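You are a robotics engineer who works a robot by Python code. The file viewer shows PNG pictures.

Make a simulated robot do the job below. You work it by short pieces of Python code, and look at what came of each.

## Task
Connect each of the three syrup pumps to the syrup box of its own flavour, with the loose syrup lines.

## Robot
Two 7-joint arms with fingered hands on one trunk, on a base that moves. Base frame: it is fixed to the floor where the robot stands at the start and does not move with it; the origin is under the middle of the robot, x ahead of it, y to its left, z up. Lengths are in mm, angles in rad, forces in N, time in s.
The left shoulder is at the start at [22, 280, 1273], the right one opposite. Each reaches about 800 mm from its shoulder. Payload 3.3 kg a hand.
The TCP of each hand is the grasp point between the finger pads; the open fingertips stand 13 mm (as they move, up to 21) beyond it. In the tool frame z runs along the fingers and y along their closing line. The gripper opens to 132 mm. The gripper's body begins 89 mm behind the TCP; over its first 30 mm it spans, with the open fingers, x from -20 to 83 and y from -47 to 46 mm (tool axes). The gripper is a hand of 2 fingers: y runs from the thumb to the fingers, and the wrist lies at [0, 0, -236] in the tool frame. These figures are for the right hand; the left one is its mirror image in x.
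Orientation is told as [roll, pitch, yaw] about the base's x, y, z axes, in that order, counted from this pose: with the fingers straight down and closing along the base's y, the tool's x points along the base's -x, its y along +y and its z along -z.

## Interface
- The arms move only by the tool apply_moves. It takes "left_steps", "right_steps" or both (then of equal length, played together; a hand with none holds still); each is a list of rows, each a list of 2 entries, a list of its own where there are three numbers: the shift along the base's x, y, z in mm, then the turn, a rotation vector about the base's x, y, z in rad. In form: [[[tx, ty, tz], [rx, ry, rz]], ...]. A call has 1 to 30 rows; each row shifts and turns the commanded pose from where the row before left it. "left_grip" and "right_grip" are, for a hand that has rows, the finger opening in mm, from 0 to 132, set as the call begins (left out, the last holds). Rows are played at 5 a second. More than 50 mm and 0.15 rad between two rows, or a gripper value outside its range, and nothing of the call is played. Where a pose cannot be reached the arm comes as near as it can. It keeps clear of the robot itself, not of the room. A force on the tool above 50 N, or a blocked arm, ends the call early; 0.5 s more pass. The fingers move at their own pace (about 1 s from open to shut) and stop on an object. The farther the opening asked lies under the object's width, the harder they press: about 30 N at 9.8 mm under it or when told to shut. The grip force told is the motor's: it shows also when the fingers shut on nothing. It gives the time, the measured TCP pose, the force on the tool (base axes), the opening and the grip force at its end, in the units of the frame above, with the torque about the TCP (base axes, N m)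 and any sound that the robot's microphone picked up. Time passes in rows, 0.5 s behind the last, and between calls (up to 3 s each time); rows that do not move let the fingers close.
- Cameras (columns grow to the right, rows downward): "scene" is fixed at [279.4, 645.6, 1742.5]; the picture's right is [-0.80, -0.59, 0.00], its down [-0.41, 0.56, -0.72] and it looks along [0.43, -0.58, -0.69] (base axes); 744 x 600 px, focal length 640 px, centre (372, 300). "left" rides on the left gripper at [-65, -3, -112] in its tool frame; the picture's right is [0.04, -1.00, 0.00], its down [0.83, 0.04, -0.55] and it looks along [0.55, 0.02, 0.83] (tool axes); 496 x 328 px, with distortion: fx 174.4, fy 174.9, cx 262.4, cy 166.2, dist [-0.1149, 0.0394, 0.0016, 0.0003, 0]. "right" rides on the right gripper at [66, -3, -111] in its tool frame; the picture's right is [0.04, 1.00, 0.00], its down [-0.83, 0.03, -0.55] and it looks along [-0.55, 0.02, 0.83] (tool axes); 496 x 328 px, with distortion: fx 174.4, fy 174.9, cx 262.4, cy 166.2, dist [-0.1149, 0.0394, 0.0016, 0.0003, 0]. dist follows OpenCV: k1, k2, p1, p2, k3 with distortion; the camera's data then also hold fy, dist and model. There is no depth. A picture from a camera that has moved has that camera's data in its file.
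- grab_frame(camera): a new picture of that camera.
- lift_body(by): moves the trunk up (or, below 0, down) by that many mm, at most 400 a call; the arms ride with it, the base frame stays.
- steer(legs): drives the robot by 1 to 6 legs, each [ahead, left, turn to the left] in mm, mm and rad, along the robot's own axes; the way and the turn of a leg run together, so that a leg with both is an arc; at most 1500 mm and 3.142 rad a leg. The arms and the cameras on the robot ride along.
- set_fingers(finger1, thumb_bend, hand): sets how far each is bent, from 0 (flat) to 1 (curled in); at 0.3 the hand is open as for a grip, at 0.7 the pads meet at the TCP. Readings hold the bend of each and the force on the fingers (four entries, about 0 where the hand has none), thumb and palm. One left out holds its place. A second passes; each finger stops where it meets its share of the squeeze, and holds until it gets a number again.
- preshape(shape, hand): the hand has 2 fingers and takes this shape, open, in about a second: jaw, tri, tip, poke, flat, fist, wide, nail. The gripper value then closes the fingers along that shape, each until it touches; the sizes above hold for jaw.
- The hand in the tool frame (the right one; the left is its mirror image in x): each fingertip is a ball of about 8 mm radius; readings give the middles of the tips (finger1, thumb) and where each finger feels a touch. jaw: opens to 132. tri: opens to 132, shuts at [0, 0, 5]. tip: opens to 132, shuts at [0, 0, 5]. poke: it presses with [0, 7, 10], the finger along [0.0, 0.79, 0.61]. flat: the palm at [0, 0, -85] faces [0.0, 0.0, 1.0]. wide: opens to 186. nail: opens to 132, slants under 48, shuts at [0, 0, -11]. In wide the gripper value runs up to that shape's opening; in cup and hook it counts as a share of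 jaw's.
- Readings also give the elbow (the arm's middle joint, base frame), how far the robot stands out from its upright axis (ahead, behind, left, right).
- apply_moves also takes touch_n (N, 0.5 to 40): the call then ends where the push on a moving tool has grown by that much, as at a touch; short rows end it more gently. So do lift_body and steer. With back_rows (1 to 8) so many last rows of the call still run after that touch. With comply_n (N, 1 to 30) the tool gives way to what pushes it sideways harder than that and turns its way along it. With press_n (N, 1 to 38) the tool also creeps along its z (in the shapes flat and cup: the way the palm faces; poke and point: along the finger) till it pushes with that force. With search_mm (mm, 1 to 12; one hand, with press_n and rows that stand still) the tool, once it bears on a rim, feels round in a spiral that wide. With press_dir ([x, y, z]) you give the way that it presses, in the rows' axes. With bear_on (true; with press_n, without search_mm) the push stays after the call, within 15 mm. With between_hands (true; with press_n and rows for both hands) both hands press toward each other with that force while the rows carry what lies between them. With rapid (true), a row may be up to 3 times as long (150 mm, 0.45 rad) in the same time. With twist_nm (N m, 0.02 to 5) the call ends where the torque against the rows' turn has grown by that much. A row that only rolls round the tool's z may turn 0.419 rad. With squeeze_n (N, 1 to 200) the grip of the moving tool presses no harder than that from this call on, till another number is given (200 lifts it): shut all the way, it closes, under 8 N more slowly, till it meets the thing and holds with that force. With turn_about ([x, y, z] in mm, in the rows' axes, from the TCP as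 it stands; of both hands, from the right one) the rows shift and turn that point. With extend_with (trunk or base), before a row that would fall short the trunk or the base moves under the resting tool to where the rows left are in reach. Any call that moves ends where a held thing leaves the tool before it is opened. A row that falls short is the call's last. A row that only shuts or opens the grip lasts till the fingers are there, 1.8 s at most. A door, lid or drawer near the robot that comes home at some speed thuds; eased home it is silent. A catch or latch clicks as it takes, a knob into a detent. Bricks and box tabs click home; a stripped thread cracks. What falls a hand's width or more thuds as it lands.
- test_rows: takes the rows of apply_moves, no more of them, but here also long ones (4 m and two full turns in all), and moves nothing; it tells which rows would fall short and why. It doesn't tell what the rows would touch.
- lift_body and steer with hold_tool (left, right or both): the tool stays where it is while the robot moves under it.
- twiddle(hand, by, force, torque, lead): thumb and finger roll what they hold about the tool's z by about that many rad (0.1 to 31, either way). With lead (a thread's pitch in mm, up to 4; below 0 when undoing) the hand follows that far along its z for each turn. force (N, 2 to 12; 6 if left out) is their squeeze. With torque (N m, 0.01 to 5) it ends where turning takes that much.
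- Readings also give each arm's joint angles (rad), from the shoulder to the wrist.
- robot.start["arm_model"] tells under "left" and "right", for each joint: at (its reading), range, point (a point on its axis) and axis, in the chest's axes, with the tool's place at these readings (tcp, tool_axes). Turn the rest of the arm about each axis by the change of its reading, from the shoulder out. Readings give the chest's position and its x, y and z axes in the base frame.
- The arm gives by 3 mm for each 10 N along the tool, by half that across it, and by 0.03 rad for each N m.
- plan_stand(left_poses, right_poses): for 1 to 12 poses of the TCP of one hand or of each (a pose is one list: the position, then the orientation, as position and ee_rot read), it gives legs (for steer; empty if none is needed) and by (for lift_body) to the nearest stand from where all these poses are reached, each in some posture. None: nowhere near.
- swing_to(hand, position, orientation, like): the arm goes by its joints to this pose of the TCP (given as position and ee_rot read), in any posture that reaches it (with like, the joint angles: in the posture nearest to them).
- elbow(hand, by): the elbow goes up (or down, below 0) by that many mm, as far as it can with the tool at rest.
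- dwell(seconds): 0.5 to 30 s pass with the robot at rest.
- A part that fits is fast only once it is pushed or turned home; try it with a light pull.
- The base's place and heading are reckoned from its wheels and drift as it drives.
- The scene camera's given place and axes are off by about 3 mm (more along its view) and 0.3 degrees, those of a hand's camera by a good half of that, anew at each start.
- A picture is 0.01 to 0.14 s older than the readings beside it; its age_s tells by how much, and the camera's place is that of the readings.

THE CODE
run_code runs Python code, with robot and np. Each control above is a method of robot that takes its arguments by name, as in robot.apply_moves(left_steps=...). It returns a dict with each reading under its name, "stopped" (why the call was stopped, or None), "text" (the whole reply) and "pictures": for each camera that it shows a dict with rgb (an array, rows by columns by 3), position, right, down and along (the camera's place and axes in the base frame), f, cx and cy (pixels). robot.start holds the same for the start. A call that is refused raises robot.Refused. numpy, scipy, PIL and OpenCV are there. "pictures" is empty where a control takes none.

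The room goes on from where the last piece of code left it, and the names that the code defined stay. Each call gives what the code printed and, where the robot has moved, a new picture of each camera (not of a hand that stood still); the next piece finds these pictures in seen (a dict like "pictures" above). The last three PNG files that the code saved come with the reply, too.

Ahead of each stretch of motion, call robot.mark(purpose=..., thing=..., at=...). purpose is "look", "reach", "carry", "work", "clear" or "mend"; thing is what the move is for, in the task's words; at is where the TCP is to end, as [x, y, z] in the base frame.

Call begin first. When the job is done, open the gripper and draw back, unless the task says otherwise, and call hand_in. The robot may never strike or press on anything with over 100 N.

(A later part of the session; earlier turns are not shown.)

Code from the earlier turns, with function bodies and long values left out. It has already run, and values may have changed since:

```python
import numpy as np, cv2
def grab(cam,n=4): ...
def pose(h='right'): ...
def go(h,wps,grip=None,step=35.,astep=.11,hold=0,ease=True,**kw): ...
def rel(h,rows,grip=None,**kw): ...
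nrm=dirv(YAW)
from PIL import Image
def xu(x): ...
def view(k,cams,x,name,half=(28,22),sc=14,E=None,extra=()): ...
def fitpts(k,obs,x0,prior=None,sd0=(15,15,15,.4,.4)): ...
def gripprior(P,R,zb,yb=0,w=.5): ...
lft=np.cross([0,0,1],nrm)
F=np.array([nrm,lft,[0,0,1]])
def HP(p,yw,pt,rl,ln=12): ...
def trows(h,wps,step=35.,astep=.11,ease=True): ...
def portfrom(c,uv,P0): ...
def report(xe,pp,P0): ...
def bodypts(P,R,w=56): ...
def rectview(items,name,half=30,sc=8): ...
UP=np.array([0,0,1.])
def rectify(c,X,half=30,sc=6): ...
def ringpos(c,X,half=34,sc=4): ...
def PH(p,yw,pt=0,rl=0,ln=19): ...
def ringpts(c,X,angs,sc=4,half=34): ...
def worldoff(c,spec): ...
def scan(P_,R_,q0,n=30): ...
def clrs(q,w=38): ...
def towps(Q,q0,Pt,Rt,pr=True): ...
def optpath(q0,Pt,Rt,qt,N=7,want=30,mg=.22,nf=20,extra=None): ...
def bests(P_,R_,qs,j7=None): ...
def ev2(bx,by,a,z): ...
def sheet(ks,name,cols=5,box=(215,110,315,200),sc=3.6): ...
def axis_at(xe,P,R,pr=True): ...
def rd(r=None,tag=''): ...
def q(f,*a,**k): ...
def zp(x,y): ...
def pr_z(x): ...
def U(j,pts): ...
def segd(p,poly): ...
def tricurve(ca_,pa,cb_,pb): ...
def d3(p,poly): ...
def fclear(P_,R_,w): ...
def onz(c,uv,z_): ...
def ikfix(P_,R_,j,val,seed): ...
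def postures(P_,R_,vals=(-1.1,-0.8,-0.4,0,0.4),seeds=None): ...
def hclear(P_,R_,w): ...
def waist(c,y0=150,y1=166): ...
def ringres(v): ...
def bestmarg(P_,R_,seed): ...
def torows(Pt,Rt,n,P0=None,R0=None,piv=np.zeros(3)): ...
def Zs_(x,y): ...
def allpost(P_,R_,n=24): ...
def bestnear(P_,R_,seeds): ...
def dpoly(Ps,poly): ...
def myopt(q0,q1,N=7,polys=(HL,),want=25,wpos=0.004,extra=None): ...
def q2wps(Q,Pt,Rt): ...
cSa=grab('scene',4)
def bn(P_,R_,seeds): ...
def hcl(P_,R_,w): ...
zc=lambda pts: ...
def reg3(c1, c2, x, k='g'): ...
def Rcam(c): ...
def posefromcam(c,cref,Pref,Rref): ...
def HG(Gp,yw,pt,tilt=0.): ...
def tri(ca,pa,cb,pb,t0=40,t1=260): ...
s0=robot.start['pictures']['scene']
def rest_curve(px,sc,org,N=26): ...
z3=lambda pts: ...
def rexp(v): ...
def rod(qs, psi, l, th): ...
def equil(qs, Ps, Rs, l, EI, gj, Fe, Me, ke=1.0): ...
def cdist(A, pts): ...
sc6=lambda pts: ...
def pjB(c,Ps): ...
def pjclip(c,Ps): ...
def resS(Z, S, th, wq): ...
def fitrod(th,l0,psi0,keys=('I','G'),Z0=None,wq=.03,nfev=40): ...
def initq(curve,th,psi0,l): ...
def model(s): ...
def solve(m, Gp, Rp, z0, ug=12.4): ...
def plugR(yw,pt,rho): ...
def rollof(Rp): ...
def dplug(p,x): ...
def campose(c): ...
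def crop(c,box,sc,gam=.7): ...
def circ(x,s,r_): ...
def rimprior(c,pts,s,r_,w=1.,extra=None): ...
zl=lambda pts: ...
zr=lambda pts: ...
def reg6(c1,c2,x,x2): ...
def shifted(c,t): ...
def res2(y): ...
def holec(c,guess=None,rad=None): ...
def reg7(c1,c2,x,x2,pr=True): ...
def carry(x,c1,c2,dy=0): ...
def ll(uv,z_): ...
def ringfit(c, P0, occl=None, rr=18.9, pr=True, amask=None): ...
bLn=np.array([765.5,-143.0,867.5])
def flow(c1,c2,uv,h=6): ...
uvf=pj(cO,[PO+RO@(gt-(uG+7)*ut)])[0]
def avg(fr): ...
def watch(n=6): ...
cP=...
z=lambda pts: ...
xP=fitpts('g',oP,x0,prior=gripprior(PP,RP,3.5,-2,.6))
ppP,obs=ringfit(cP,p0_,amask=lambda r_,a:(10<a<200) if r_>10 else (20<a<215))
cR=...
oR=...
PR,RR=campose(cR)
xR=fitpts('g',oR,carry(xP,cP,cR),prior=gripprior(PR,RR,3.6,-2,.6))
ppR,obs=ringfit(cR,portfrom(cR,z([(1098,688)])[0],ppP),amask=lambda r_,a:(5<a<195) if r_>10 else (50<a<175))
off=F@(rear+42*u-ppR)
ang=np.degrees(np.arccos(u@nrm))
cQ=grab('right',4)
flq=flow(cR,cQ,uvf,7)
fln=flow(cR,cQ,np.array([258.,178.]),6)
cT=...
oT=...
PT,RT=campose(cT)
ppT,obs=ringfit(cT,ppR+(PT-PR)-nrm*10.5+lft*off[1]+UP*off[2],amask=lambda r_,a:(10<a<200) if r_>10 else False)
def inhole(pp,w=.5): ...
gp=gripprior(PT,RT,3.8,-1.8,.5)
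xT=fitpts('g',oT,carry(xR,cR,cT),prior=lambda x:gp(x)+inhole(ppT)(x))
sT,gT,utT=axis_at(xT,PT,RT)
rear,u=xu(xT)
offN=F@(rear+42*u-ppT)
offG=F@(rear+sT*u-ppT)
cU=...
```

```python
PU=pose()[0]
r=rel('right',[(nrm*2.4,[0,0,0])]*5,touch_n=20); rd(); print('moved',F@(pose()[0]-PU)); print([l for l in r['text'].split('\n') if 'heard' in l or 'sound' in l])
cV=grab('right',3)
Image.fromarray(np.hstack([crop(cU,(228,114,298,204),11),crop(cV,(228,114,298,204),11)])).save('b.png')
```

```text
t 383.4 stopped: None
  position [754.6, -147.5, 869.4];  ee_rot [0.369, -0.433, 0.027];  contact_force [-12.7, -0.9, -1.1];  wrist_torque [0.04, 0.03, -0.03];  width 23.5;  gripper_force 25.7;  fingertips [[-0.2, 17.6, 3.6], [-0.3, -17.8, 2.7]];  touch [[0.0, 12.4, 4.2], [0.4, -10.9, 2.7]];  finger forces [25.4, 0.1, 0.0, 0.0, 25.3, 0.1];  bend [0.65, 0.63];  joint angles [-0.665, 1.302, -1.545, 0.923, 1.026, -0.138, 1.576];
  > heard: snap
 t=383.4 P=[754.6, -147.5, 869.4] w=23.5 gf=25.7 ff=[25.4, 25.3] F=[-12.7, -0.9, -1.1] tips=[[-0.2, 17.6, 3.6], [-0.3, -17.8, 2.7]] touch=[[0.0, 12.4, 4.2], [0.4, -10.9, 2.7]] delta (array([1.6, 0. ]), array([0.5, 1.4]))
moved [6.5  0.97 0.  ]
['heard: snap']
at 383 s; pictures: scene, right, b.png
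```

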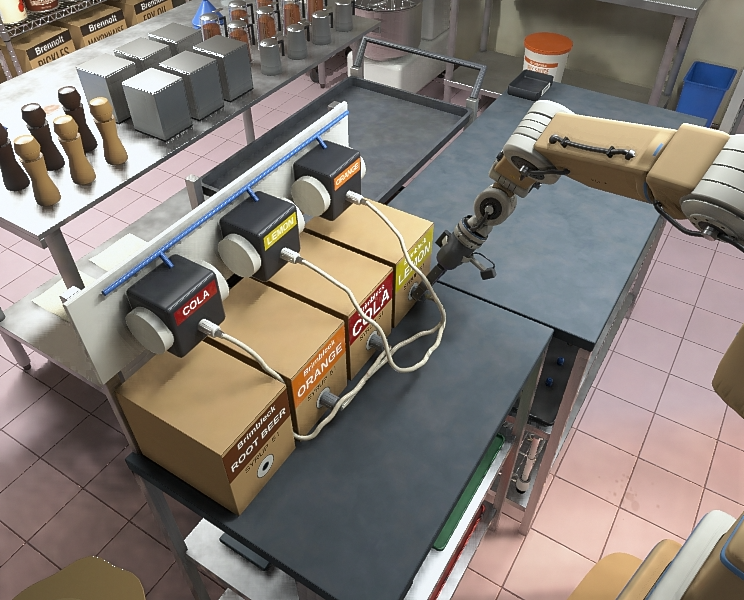

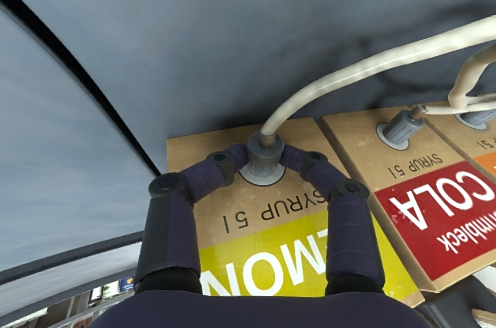

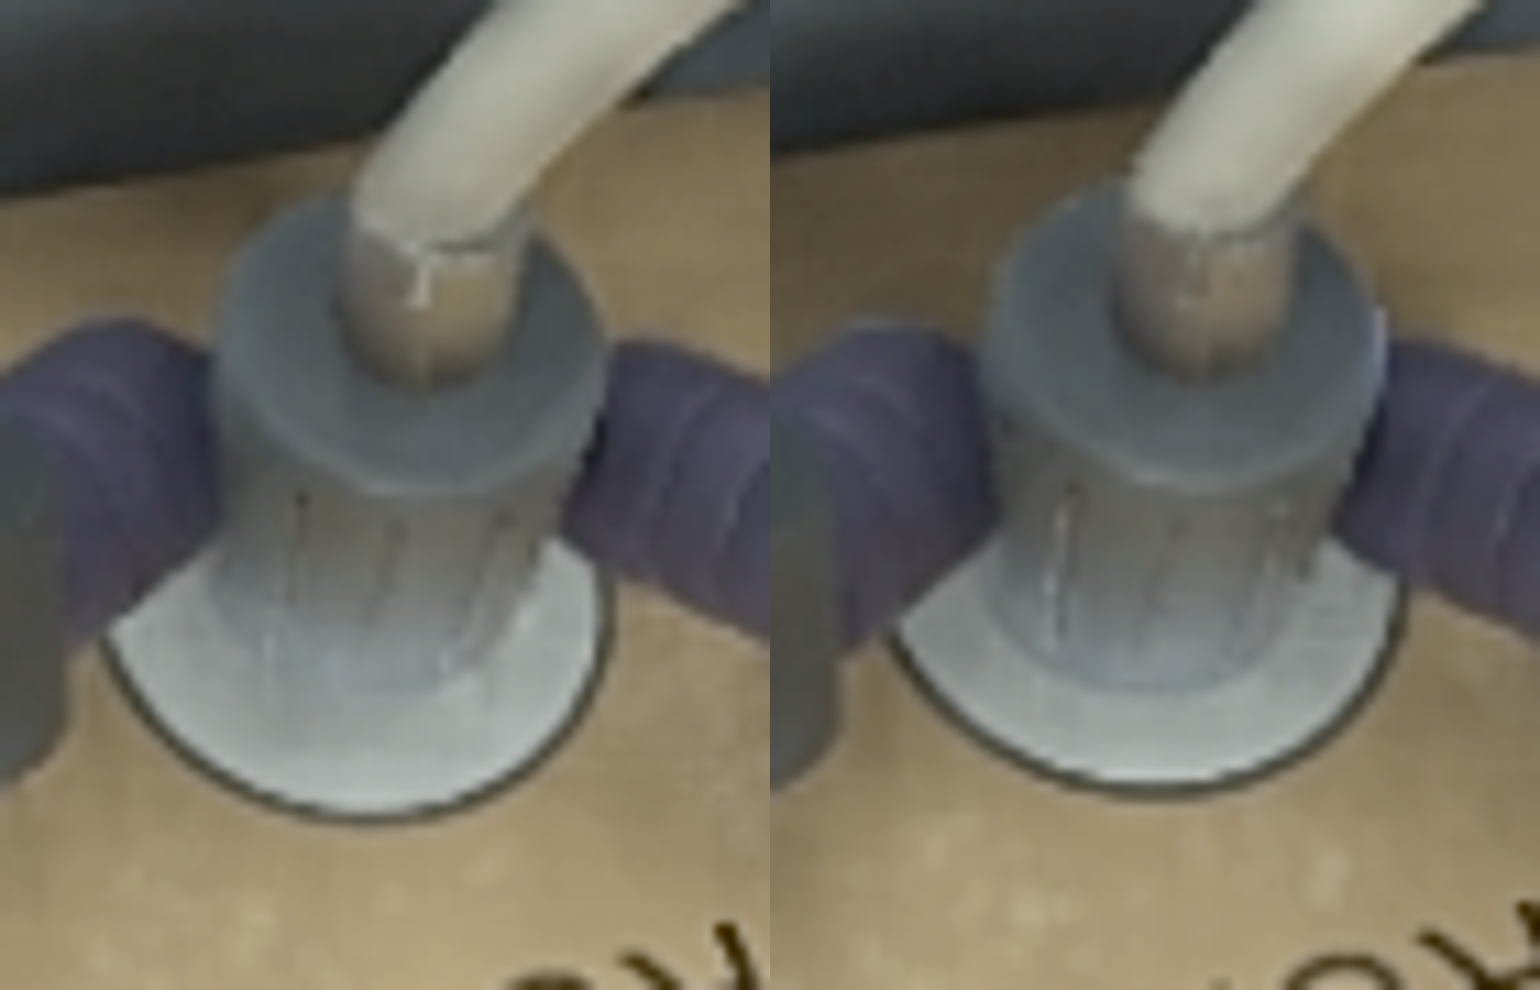

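```python
PV=pose()[0]
robot.mark(purpose='work',thing='grey plug of the lemon syrup line (light pull test)',at=[float(v) for v in PV-nrm*3])
r=rel('right',[(-nrm*2.4,[0,0,0])]*4+[([0,0,0],[0,0,0])]*2); rd(); print('moved',F@(pose()[0]-PV)); print([l for l in r['text'].split('\n') if 'heard' in l or 'mean' in l])
cW=grab('right',3)
Image.fromarray(np.hstack([crop(cV,(228,114,298,204),11),crop(cW,(228,114,298,204),11)])).save('b.png')
```

```text
t 384.7 stopped: None
  position [752.9, -146.6, 868.8];  ee_rot [0.367, -0.445, 0.025];  contact_force [3.4, -1.4, -2.1];  wrist_torque [-0.03, 0.02, -0.04];  width 23.4;  gripper_force 26.6;  fingertips [[-0.2, 17.6, 3.6], [-0.3, -17.8, 2.7]];  touch [[0.8, 12.8, 3.3], [0.4, -12.5, 4.0]];  finger forces [23.2, 0.1, 0.1, 0.0, 25.4, 0.1];  bend [0.65, 0.63];  joint angles [-0.667, 1.319, -1.546, 0.977, 1.033, -0.173, 1.539];
 t=384.7 P=[752.9, -146.6, 868.8] w=23.4 gf=26.6 ff=[23.2, 25.4] F=[3.4, -1.4, -2.1] tips=[[-0.2, 17.6, 3.6], [-0.3, -17.8, 2.7]] touch=[[0.8, 12.8, 3.3], [0.4, -12.5, 4.0]] delta (array([-0.8,  3.3]), array([2.8, 1.8]))
moved [-1.62  1.04 -0.6 ]
['left_mean force: [0.14, -0.12, -0.33]', 'right_mean force: [3.28, -1.0, -0.7]']
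at 385 s; pictures: scene, b.png
```

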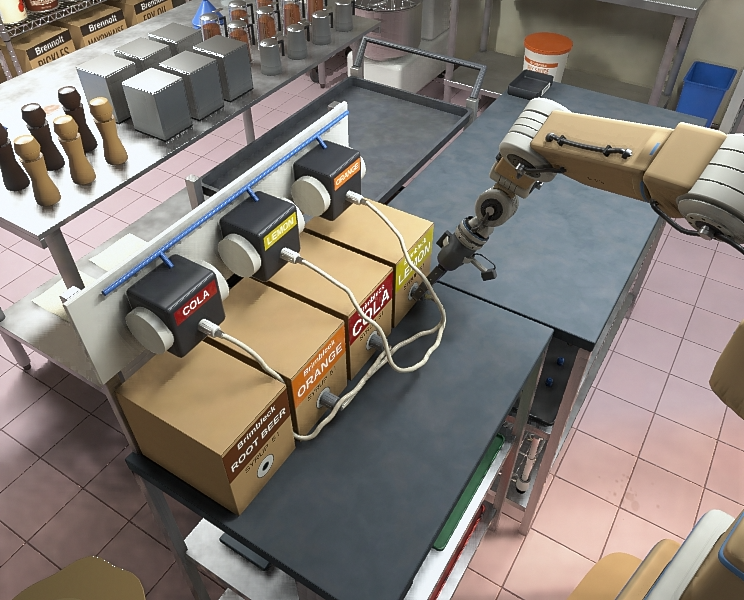

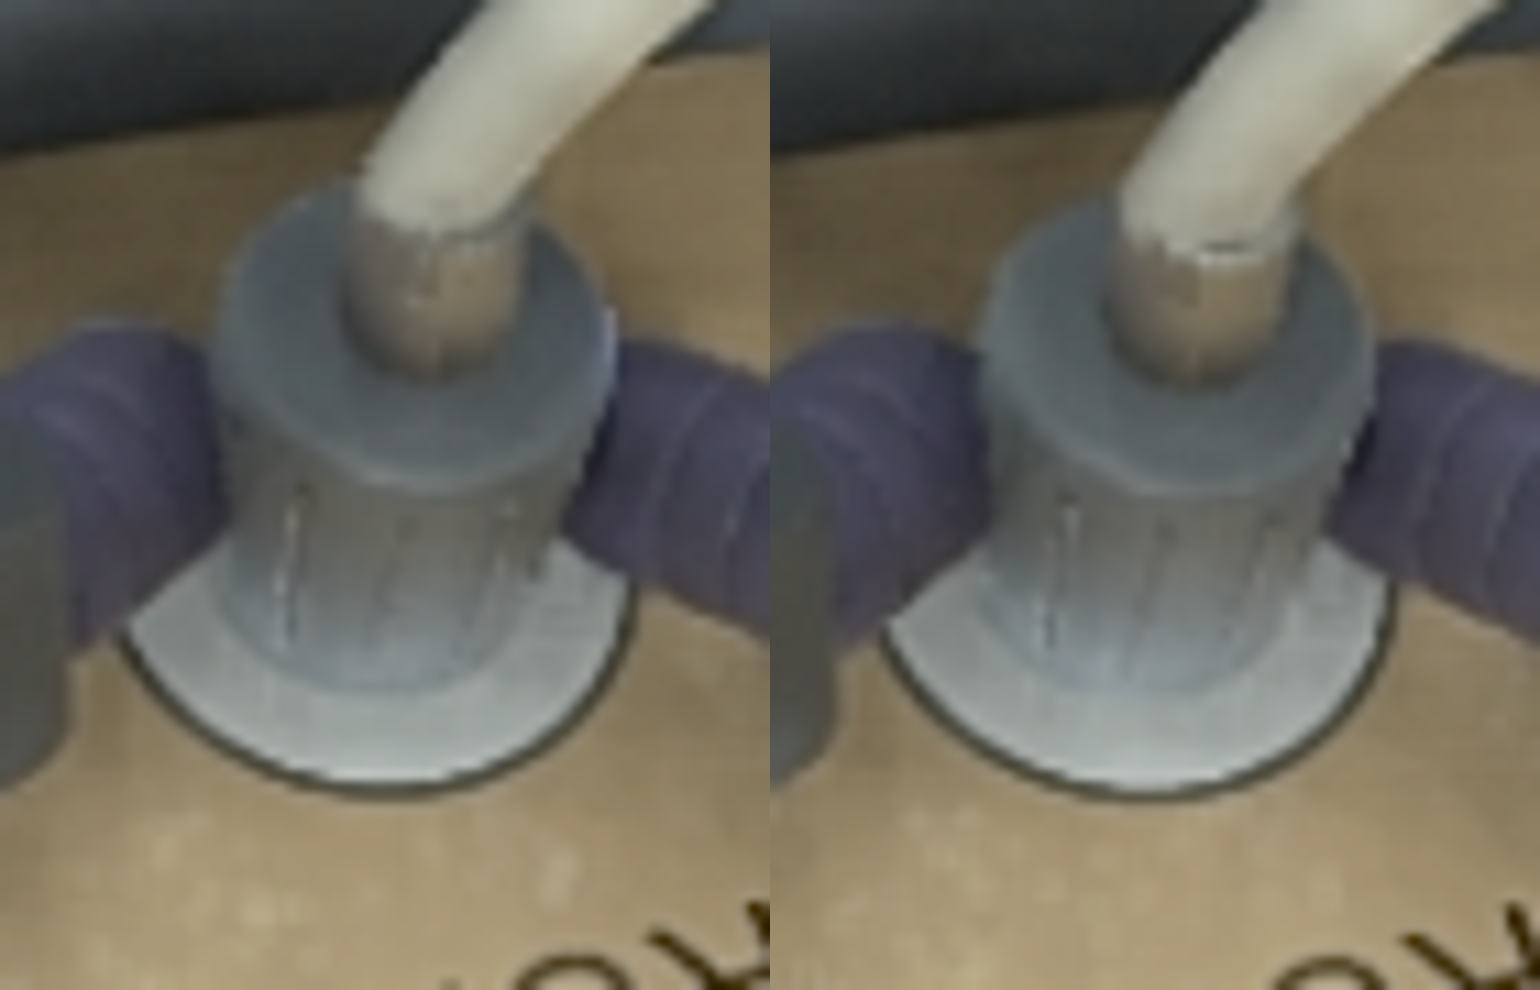

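```python
P,R=pose()
Pe=np.array([600.,-235,1030]); Re=HP(Pe,5,0,-6,12)[1]
wps=[(P-R[:,2]*35,R),(P-R[:,2]*75-nrm*15,R),(Pe,Re)]
print([hcl(*w,50) for w in wps],[round(min((bLn-p)@nrm-r_ for p,r_ in bodypts(*w,50)),1) for w in [(P,R)]+wps])
t_=trows('right',wps,35,.11); print(t_)
assert t_.startswith('every')
robot.mark(purpose='clear',thing='grey plug of the lemon syrup line',at=[float(v) for v in Pe])
r=rel('right',[([0,0,0],[0,0,0])],grip=48)
r=go('right',wps,step=35,astep=.11)
print([l for l in r['text'].split('\n') if 'heard' in l])
cX=grab('right',4); cSx=grab('scene',5)
Image.fromarray(cX['rgb']).resize((1488,984),Image.BICUBIC).save('a.png')
Image.fromarray(cSx['rgb']).crop((150,130,490,470)).resize((1360,1360),Image.BICUBIC).save('b.png')
```

```text
[(np.float64(32.9), 4), (np.float64(39.3), 2), (np.float64(146.0), 0)] [np.float64(-0.6), np.float64(14.2), np.float64(46.1), np.float64(154.0)]
every row is in reach
t 386.8 stopped: None
  position [753.3, -146.7, 869.1];  ee_rot [0.367, -0.443, 0.028];  contact_force [-0.3, 0.7, 0.0];  wrist_torque [0.0, -0.02, -0.02];  width 48.1;  gripper_force 0.1;  fingertips [[0.0, 33.1, 4.9], [-0.1, -33.2, 5.2]];  finger forces [0.0, 0.0, 0.0, 0.0, 0.0, 0.0];  bend [0.56, 0.55];  joint angles [-0.668, 1.312, -1.545, 0.96, 1.035, -0.162, 1.55];
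t 389.3 stopped: None
  position [597.4, -233.8, 1031.4];  ee_rot [0.108, -0.21, 0.062];  contact_force [0.0, 0.7, -0.1];  wrist_torque [0.05, -0.03, 0.0];  width 48.0;  gripper_force 0.1;  fingertips [[0.0, 33.1, 4.9], [-0.1, -33.2, 5.2]];  finger forces [0.0, 0.0, 0.1, 0.0, 0.1, 0.0];  bend [0.56, 0.55];  joint angles [-0.443, 1.73, -2.424, 1.92, 1.466, -0.093, 1.079];
[]
at 389 s; pictures: scene, right, a.png, b.png
```

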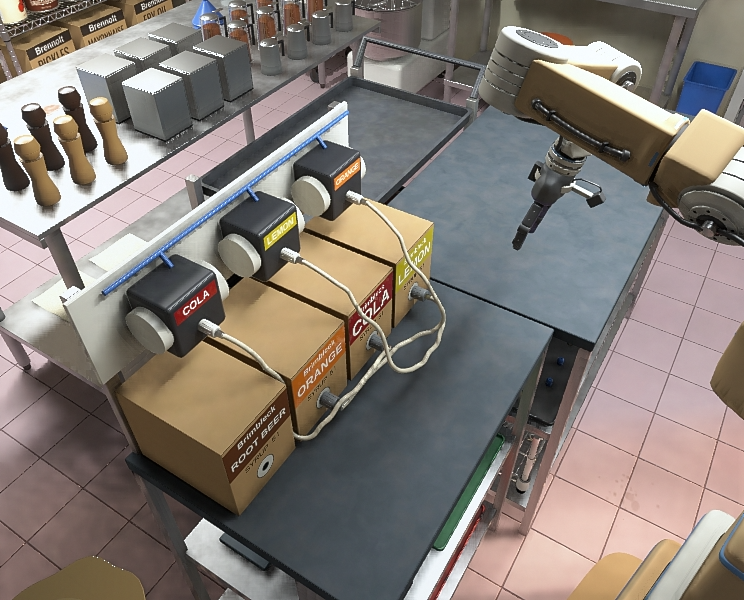

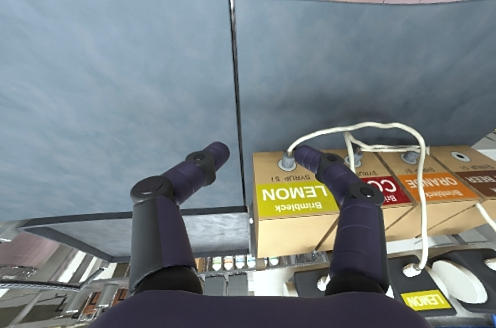

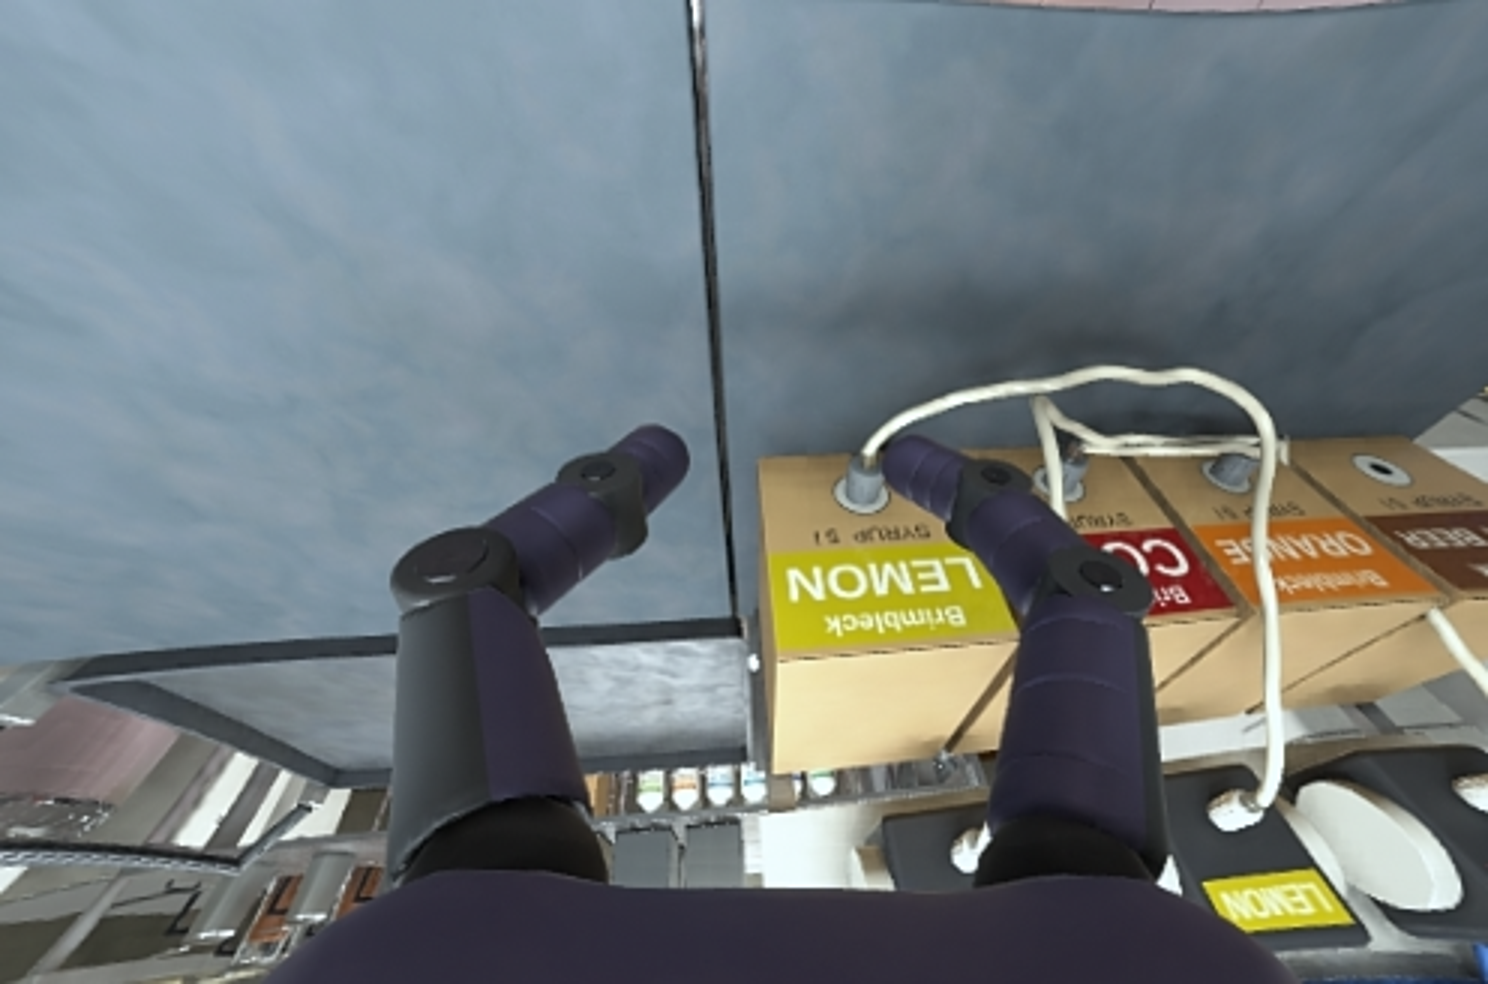

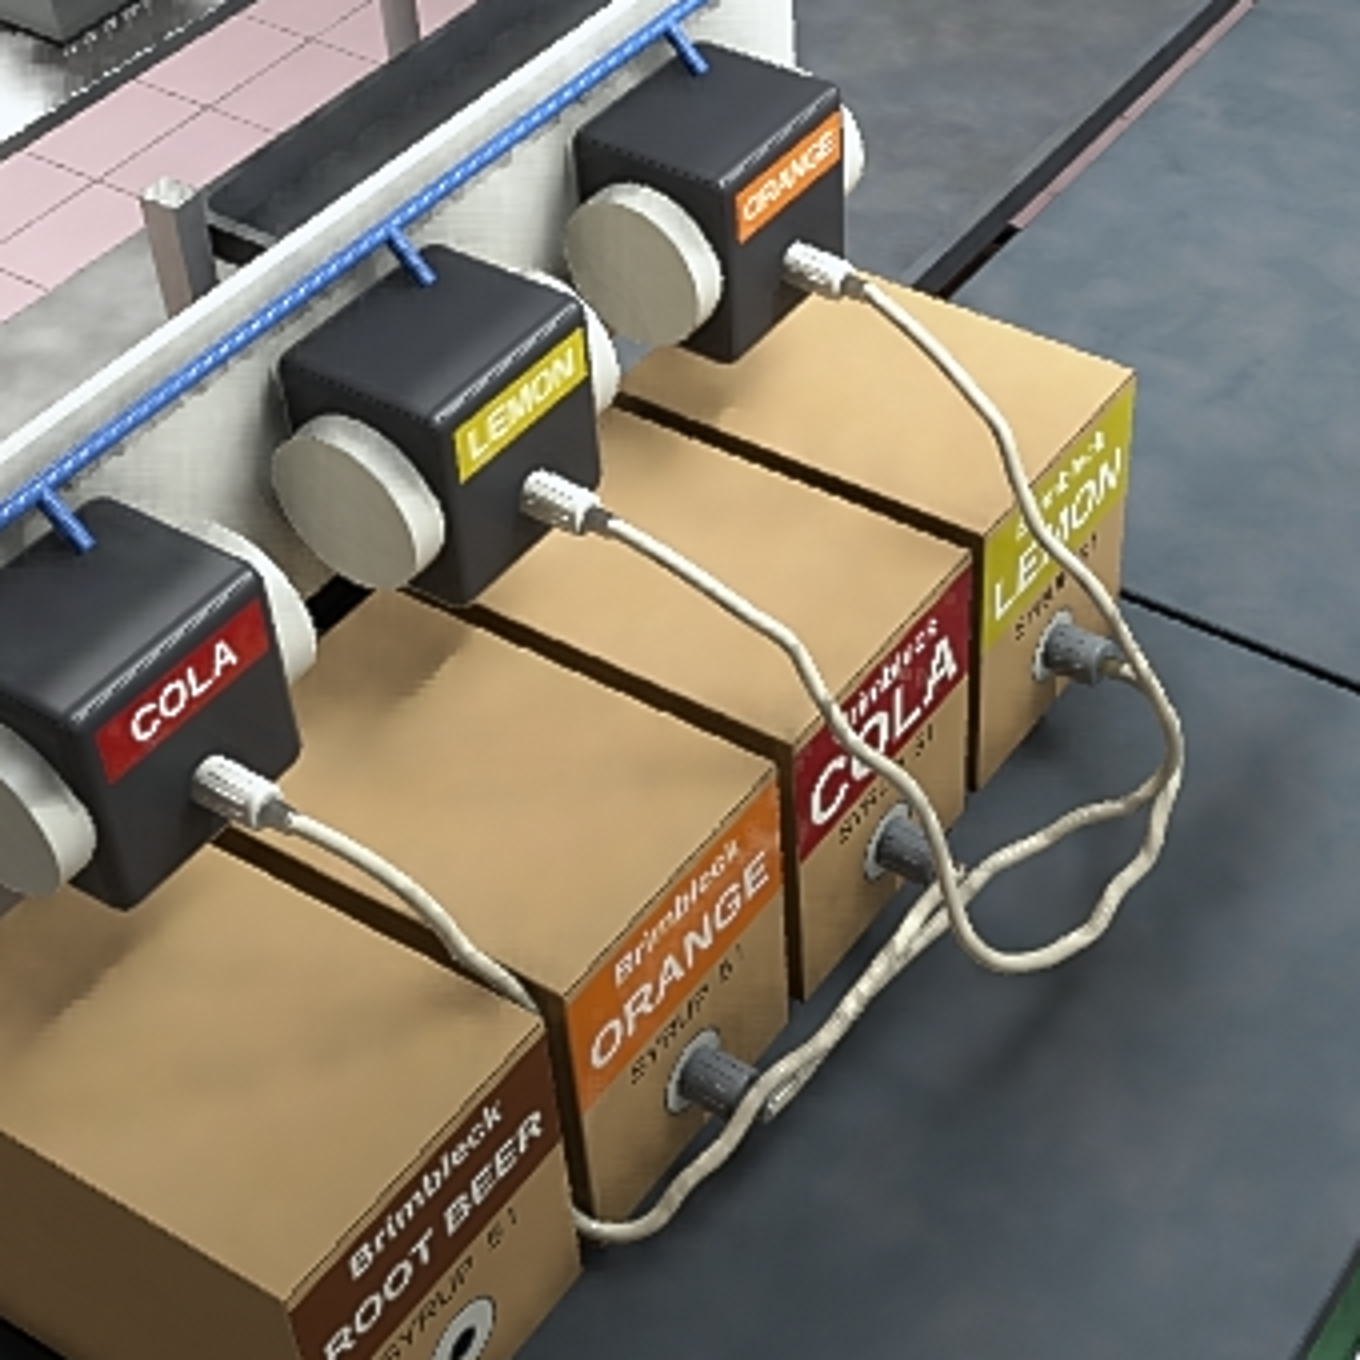

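```python
pts={'cola pump':(208,327),'lemon pump':(289,255),'orange pump':(354,197),'orange box plug':(326,399),'cola box plug':(373,341)}
for k,uv in pts.items(): print(k,np.round(flow(cSa,cSx,np.array(uv,float),6),2))
for k,uv in {'root beer label':(255,435),'orange label':(315,372),'cola label':(368,297),'lemon label':(428,240),'tray':(530,85)}.items(): print(k,np.round(flow(s0,cSx,np.array(uv,float),7),2))
Image.fromarray(np.hstack([s0['rgb'],cSx['rgb']])).save('a.png')
Image.fromarray(np.vstack([np.hstack([crop(cSx,(u-22,v-18,u+22,v+18),11,1) for u,v in row]) for row in ([(212,329),(293,257),(357,199)],[(379,344),(421,294),(331,401)])])).save('b.png')
```

```text
cola pump [-0.    0.02]
lemon pump [0.01 0.02]
orange pump [-0.02  0.  ]
orange box plug [-0.26  0.12]
cola box plug [-0.04 -0.08]
root beer label [0.02 0.  ]
orange label [-0.02 -0.08]
cola label [-0.14  0.09]
lemon label [-0.02 -0.1 ]
tray [-2.01  1.97]
at 389 s; pictures: a.png, b.png
```

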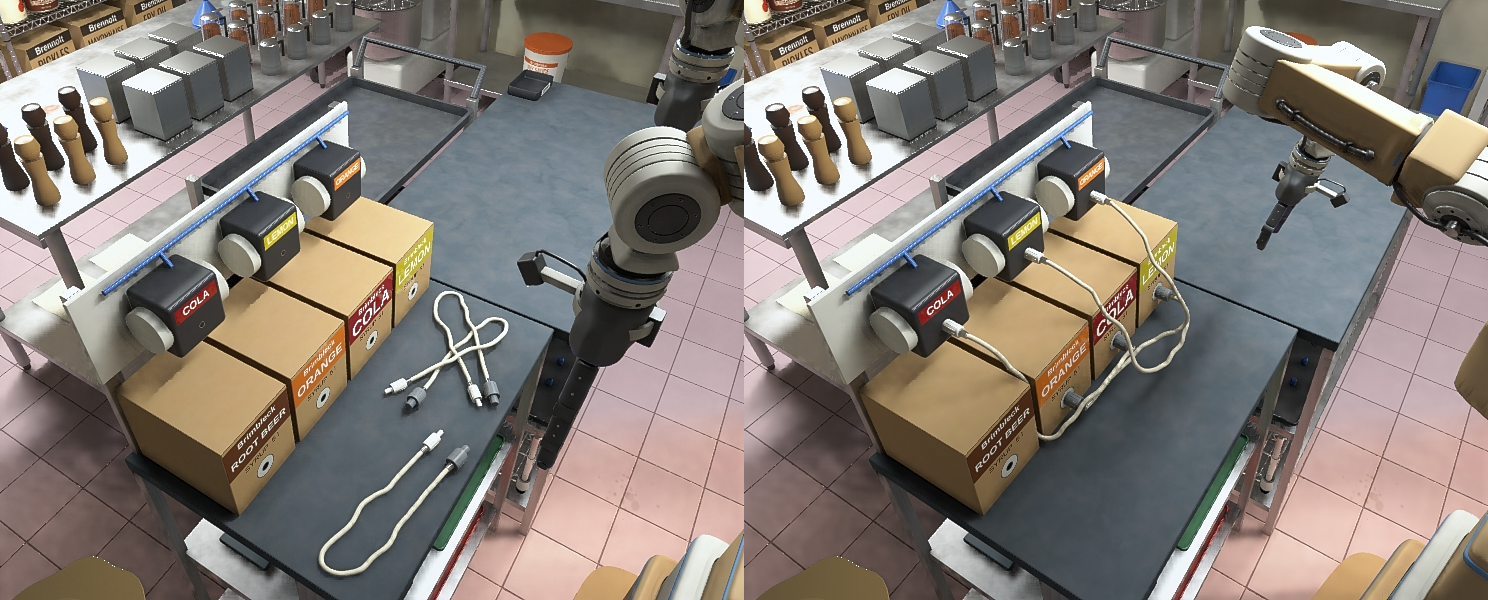

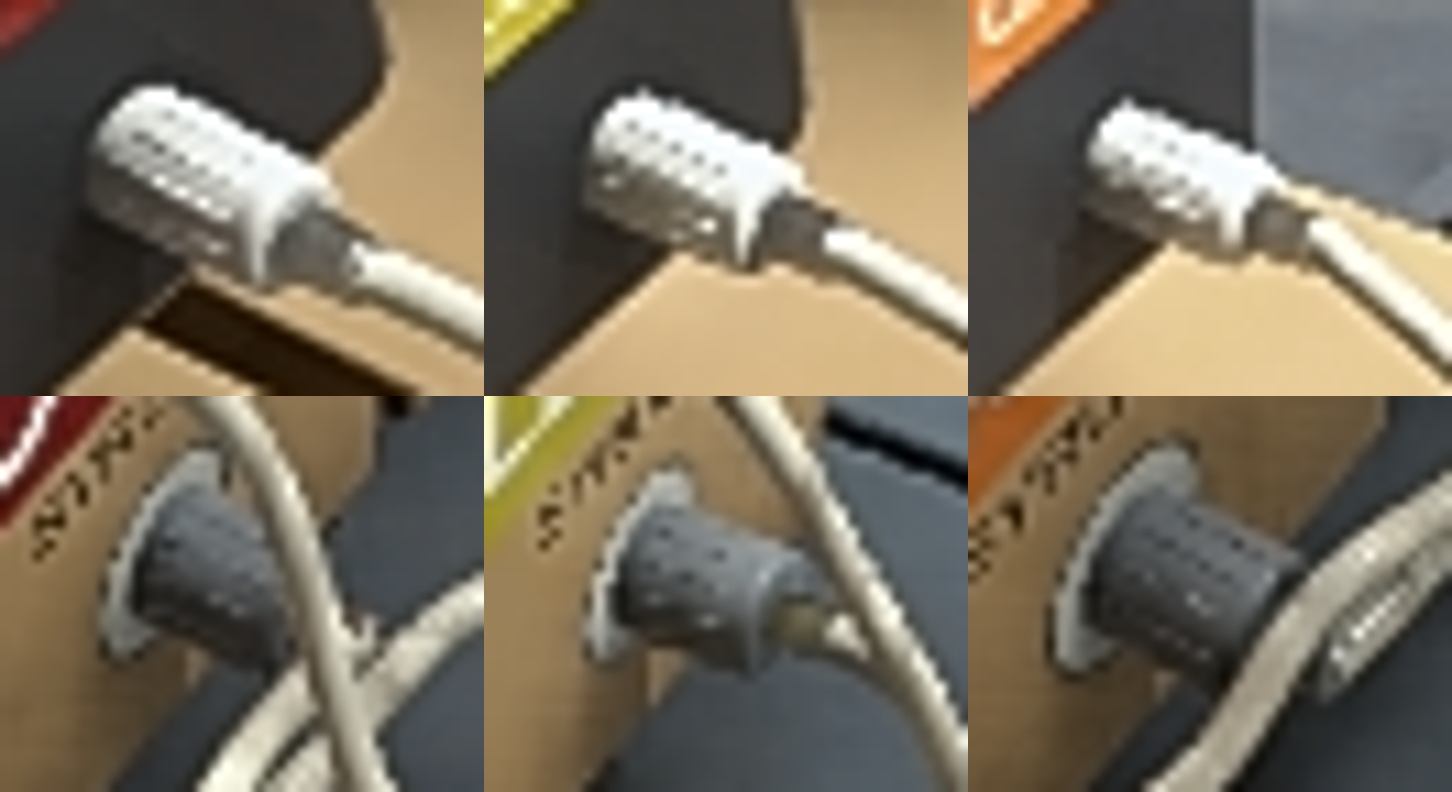

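Request:
hand_in()

```text
Handed in.
```

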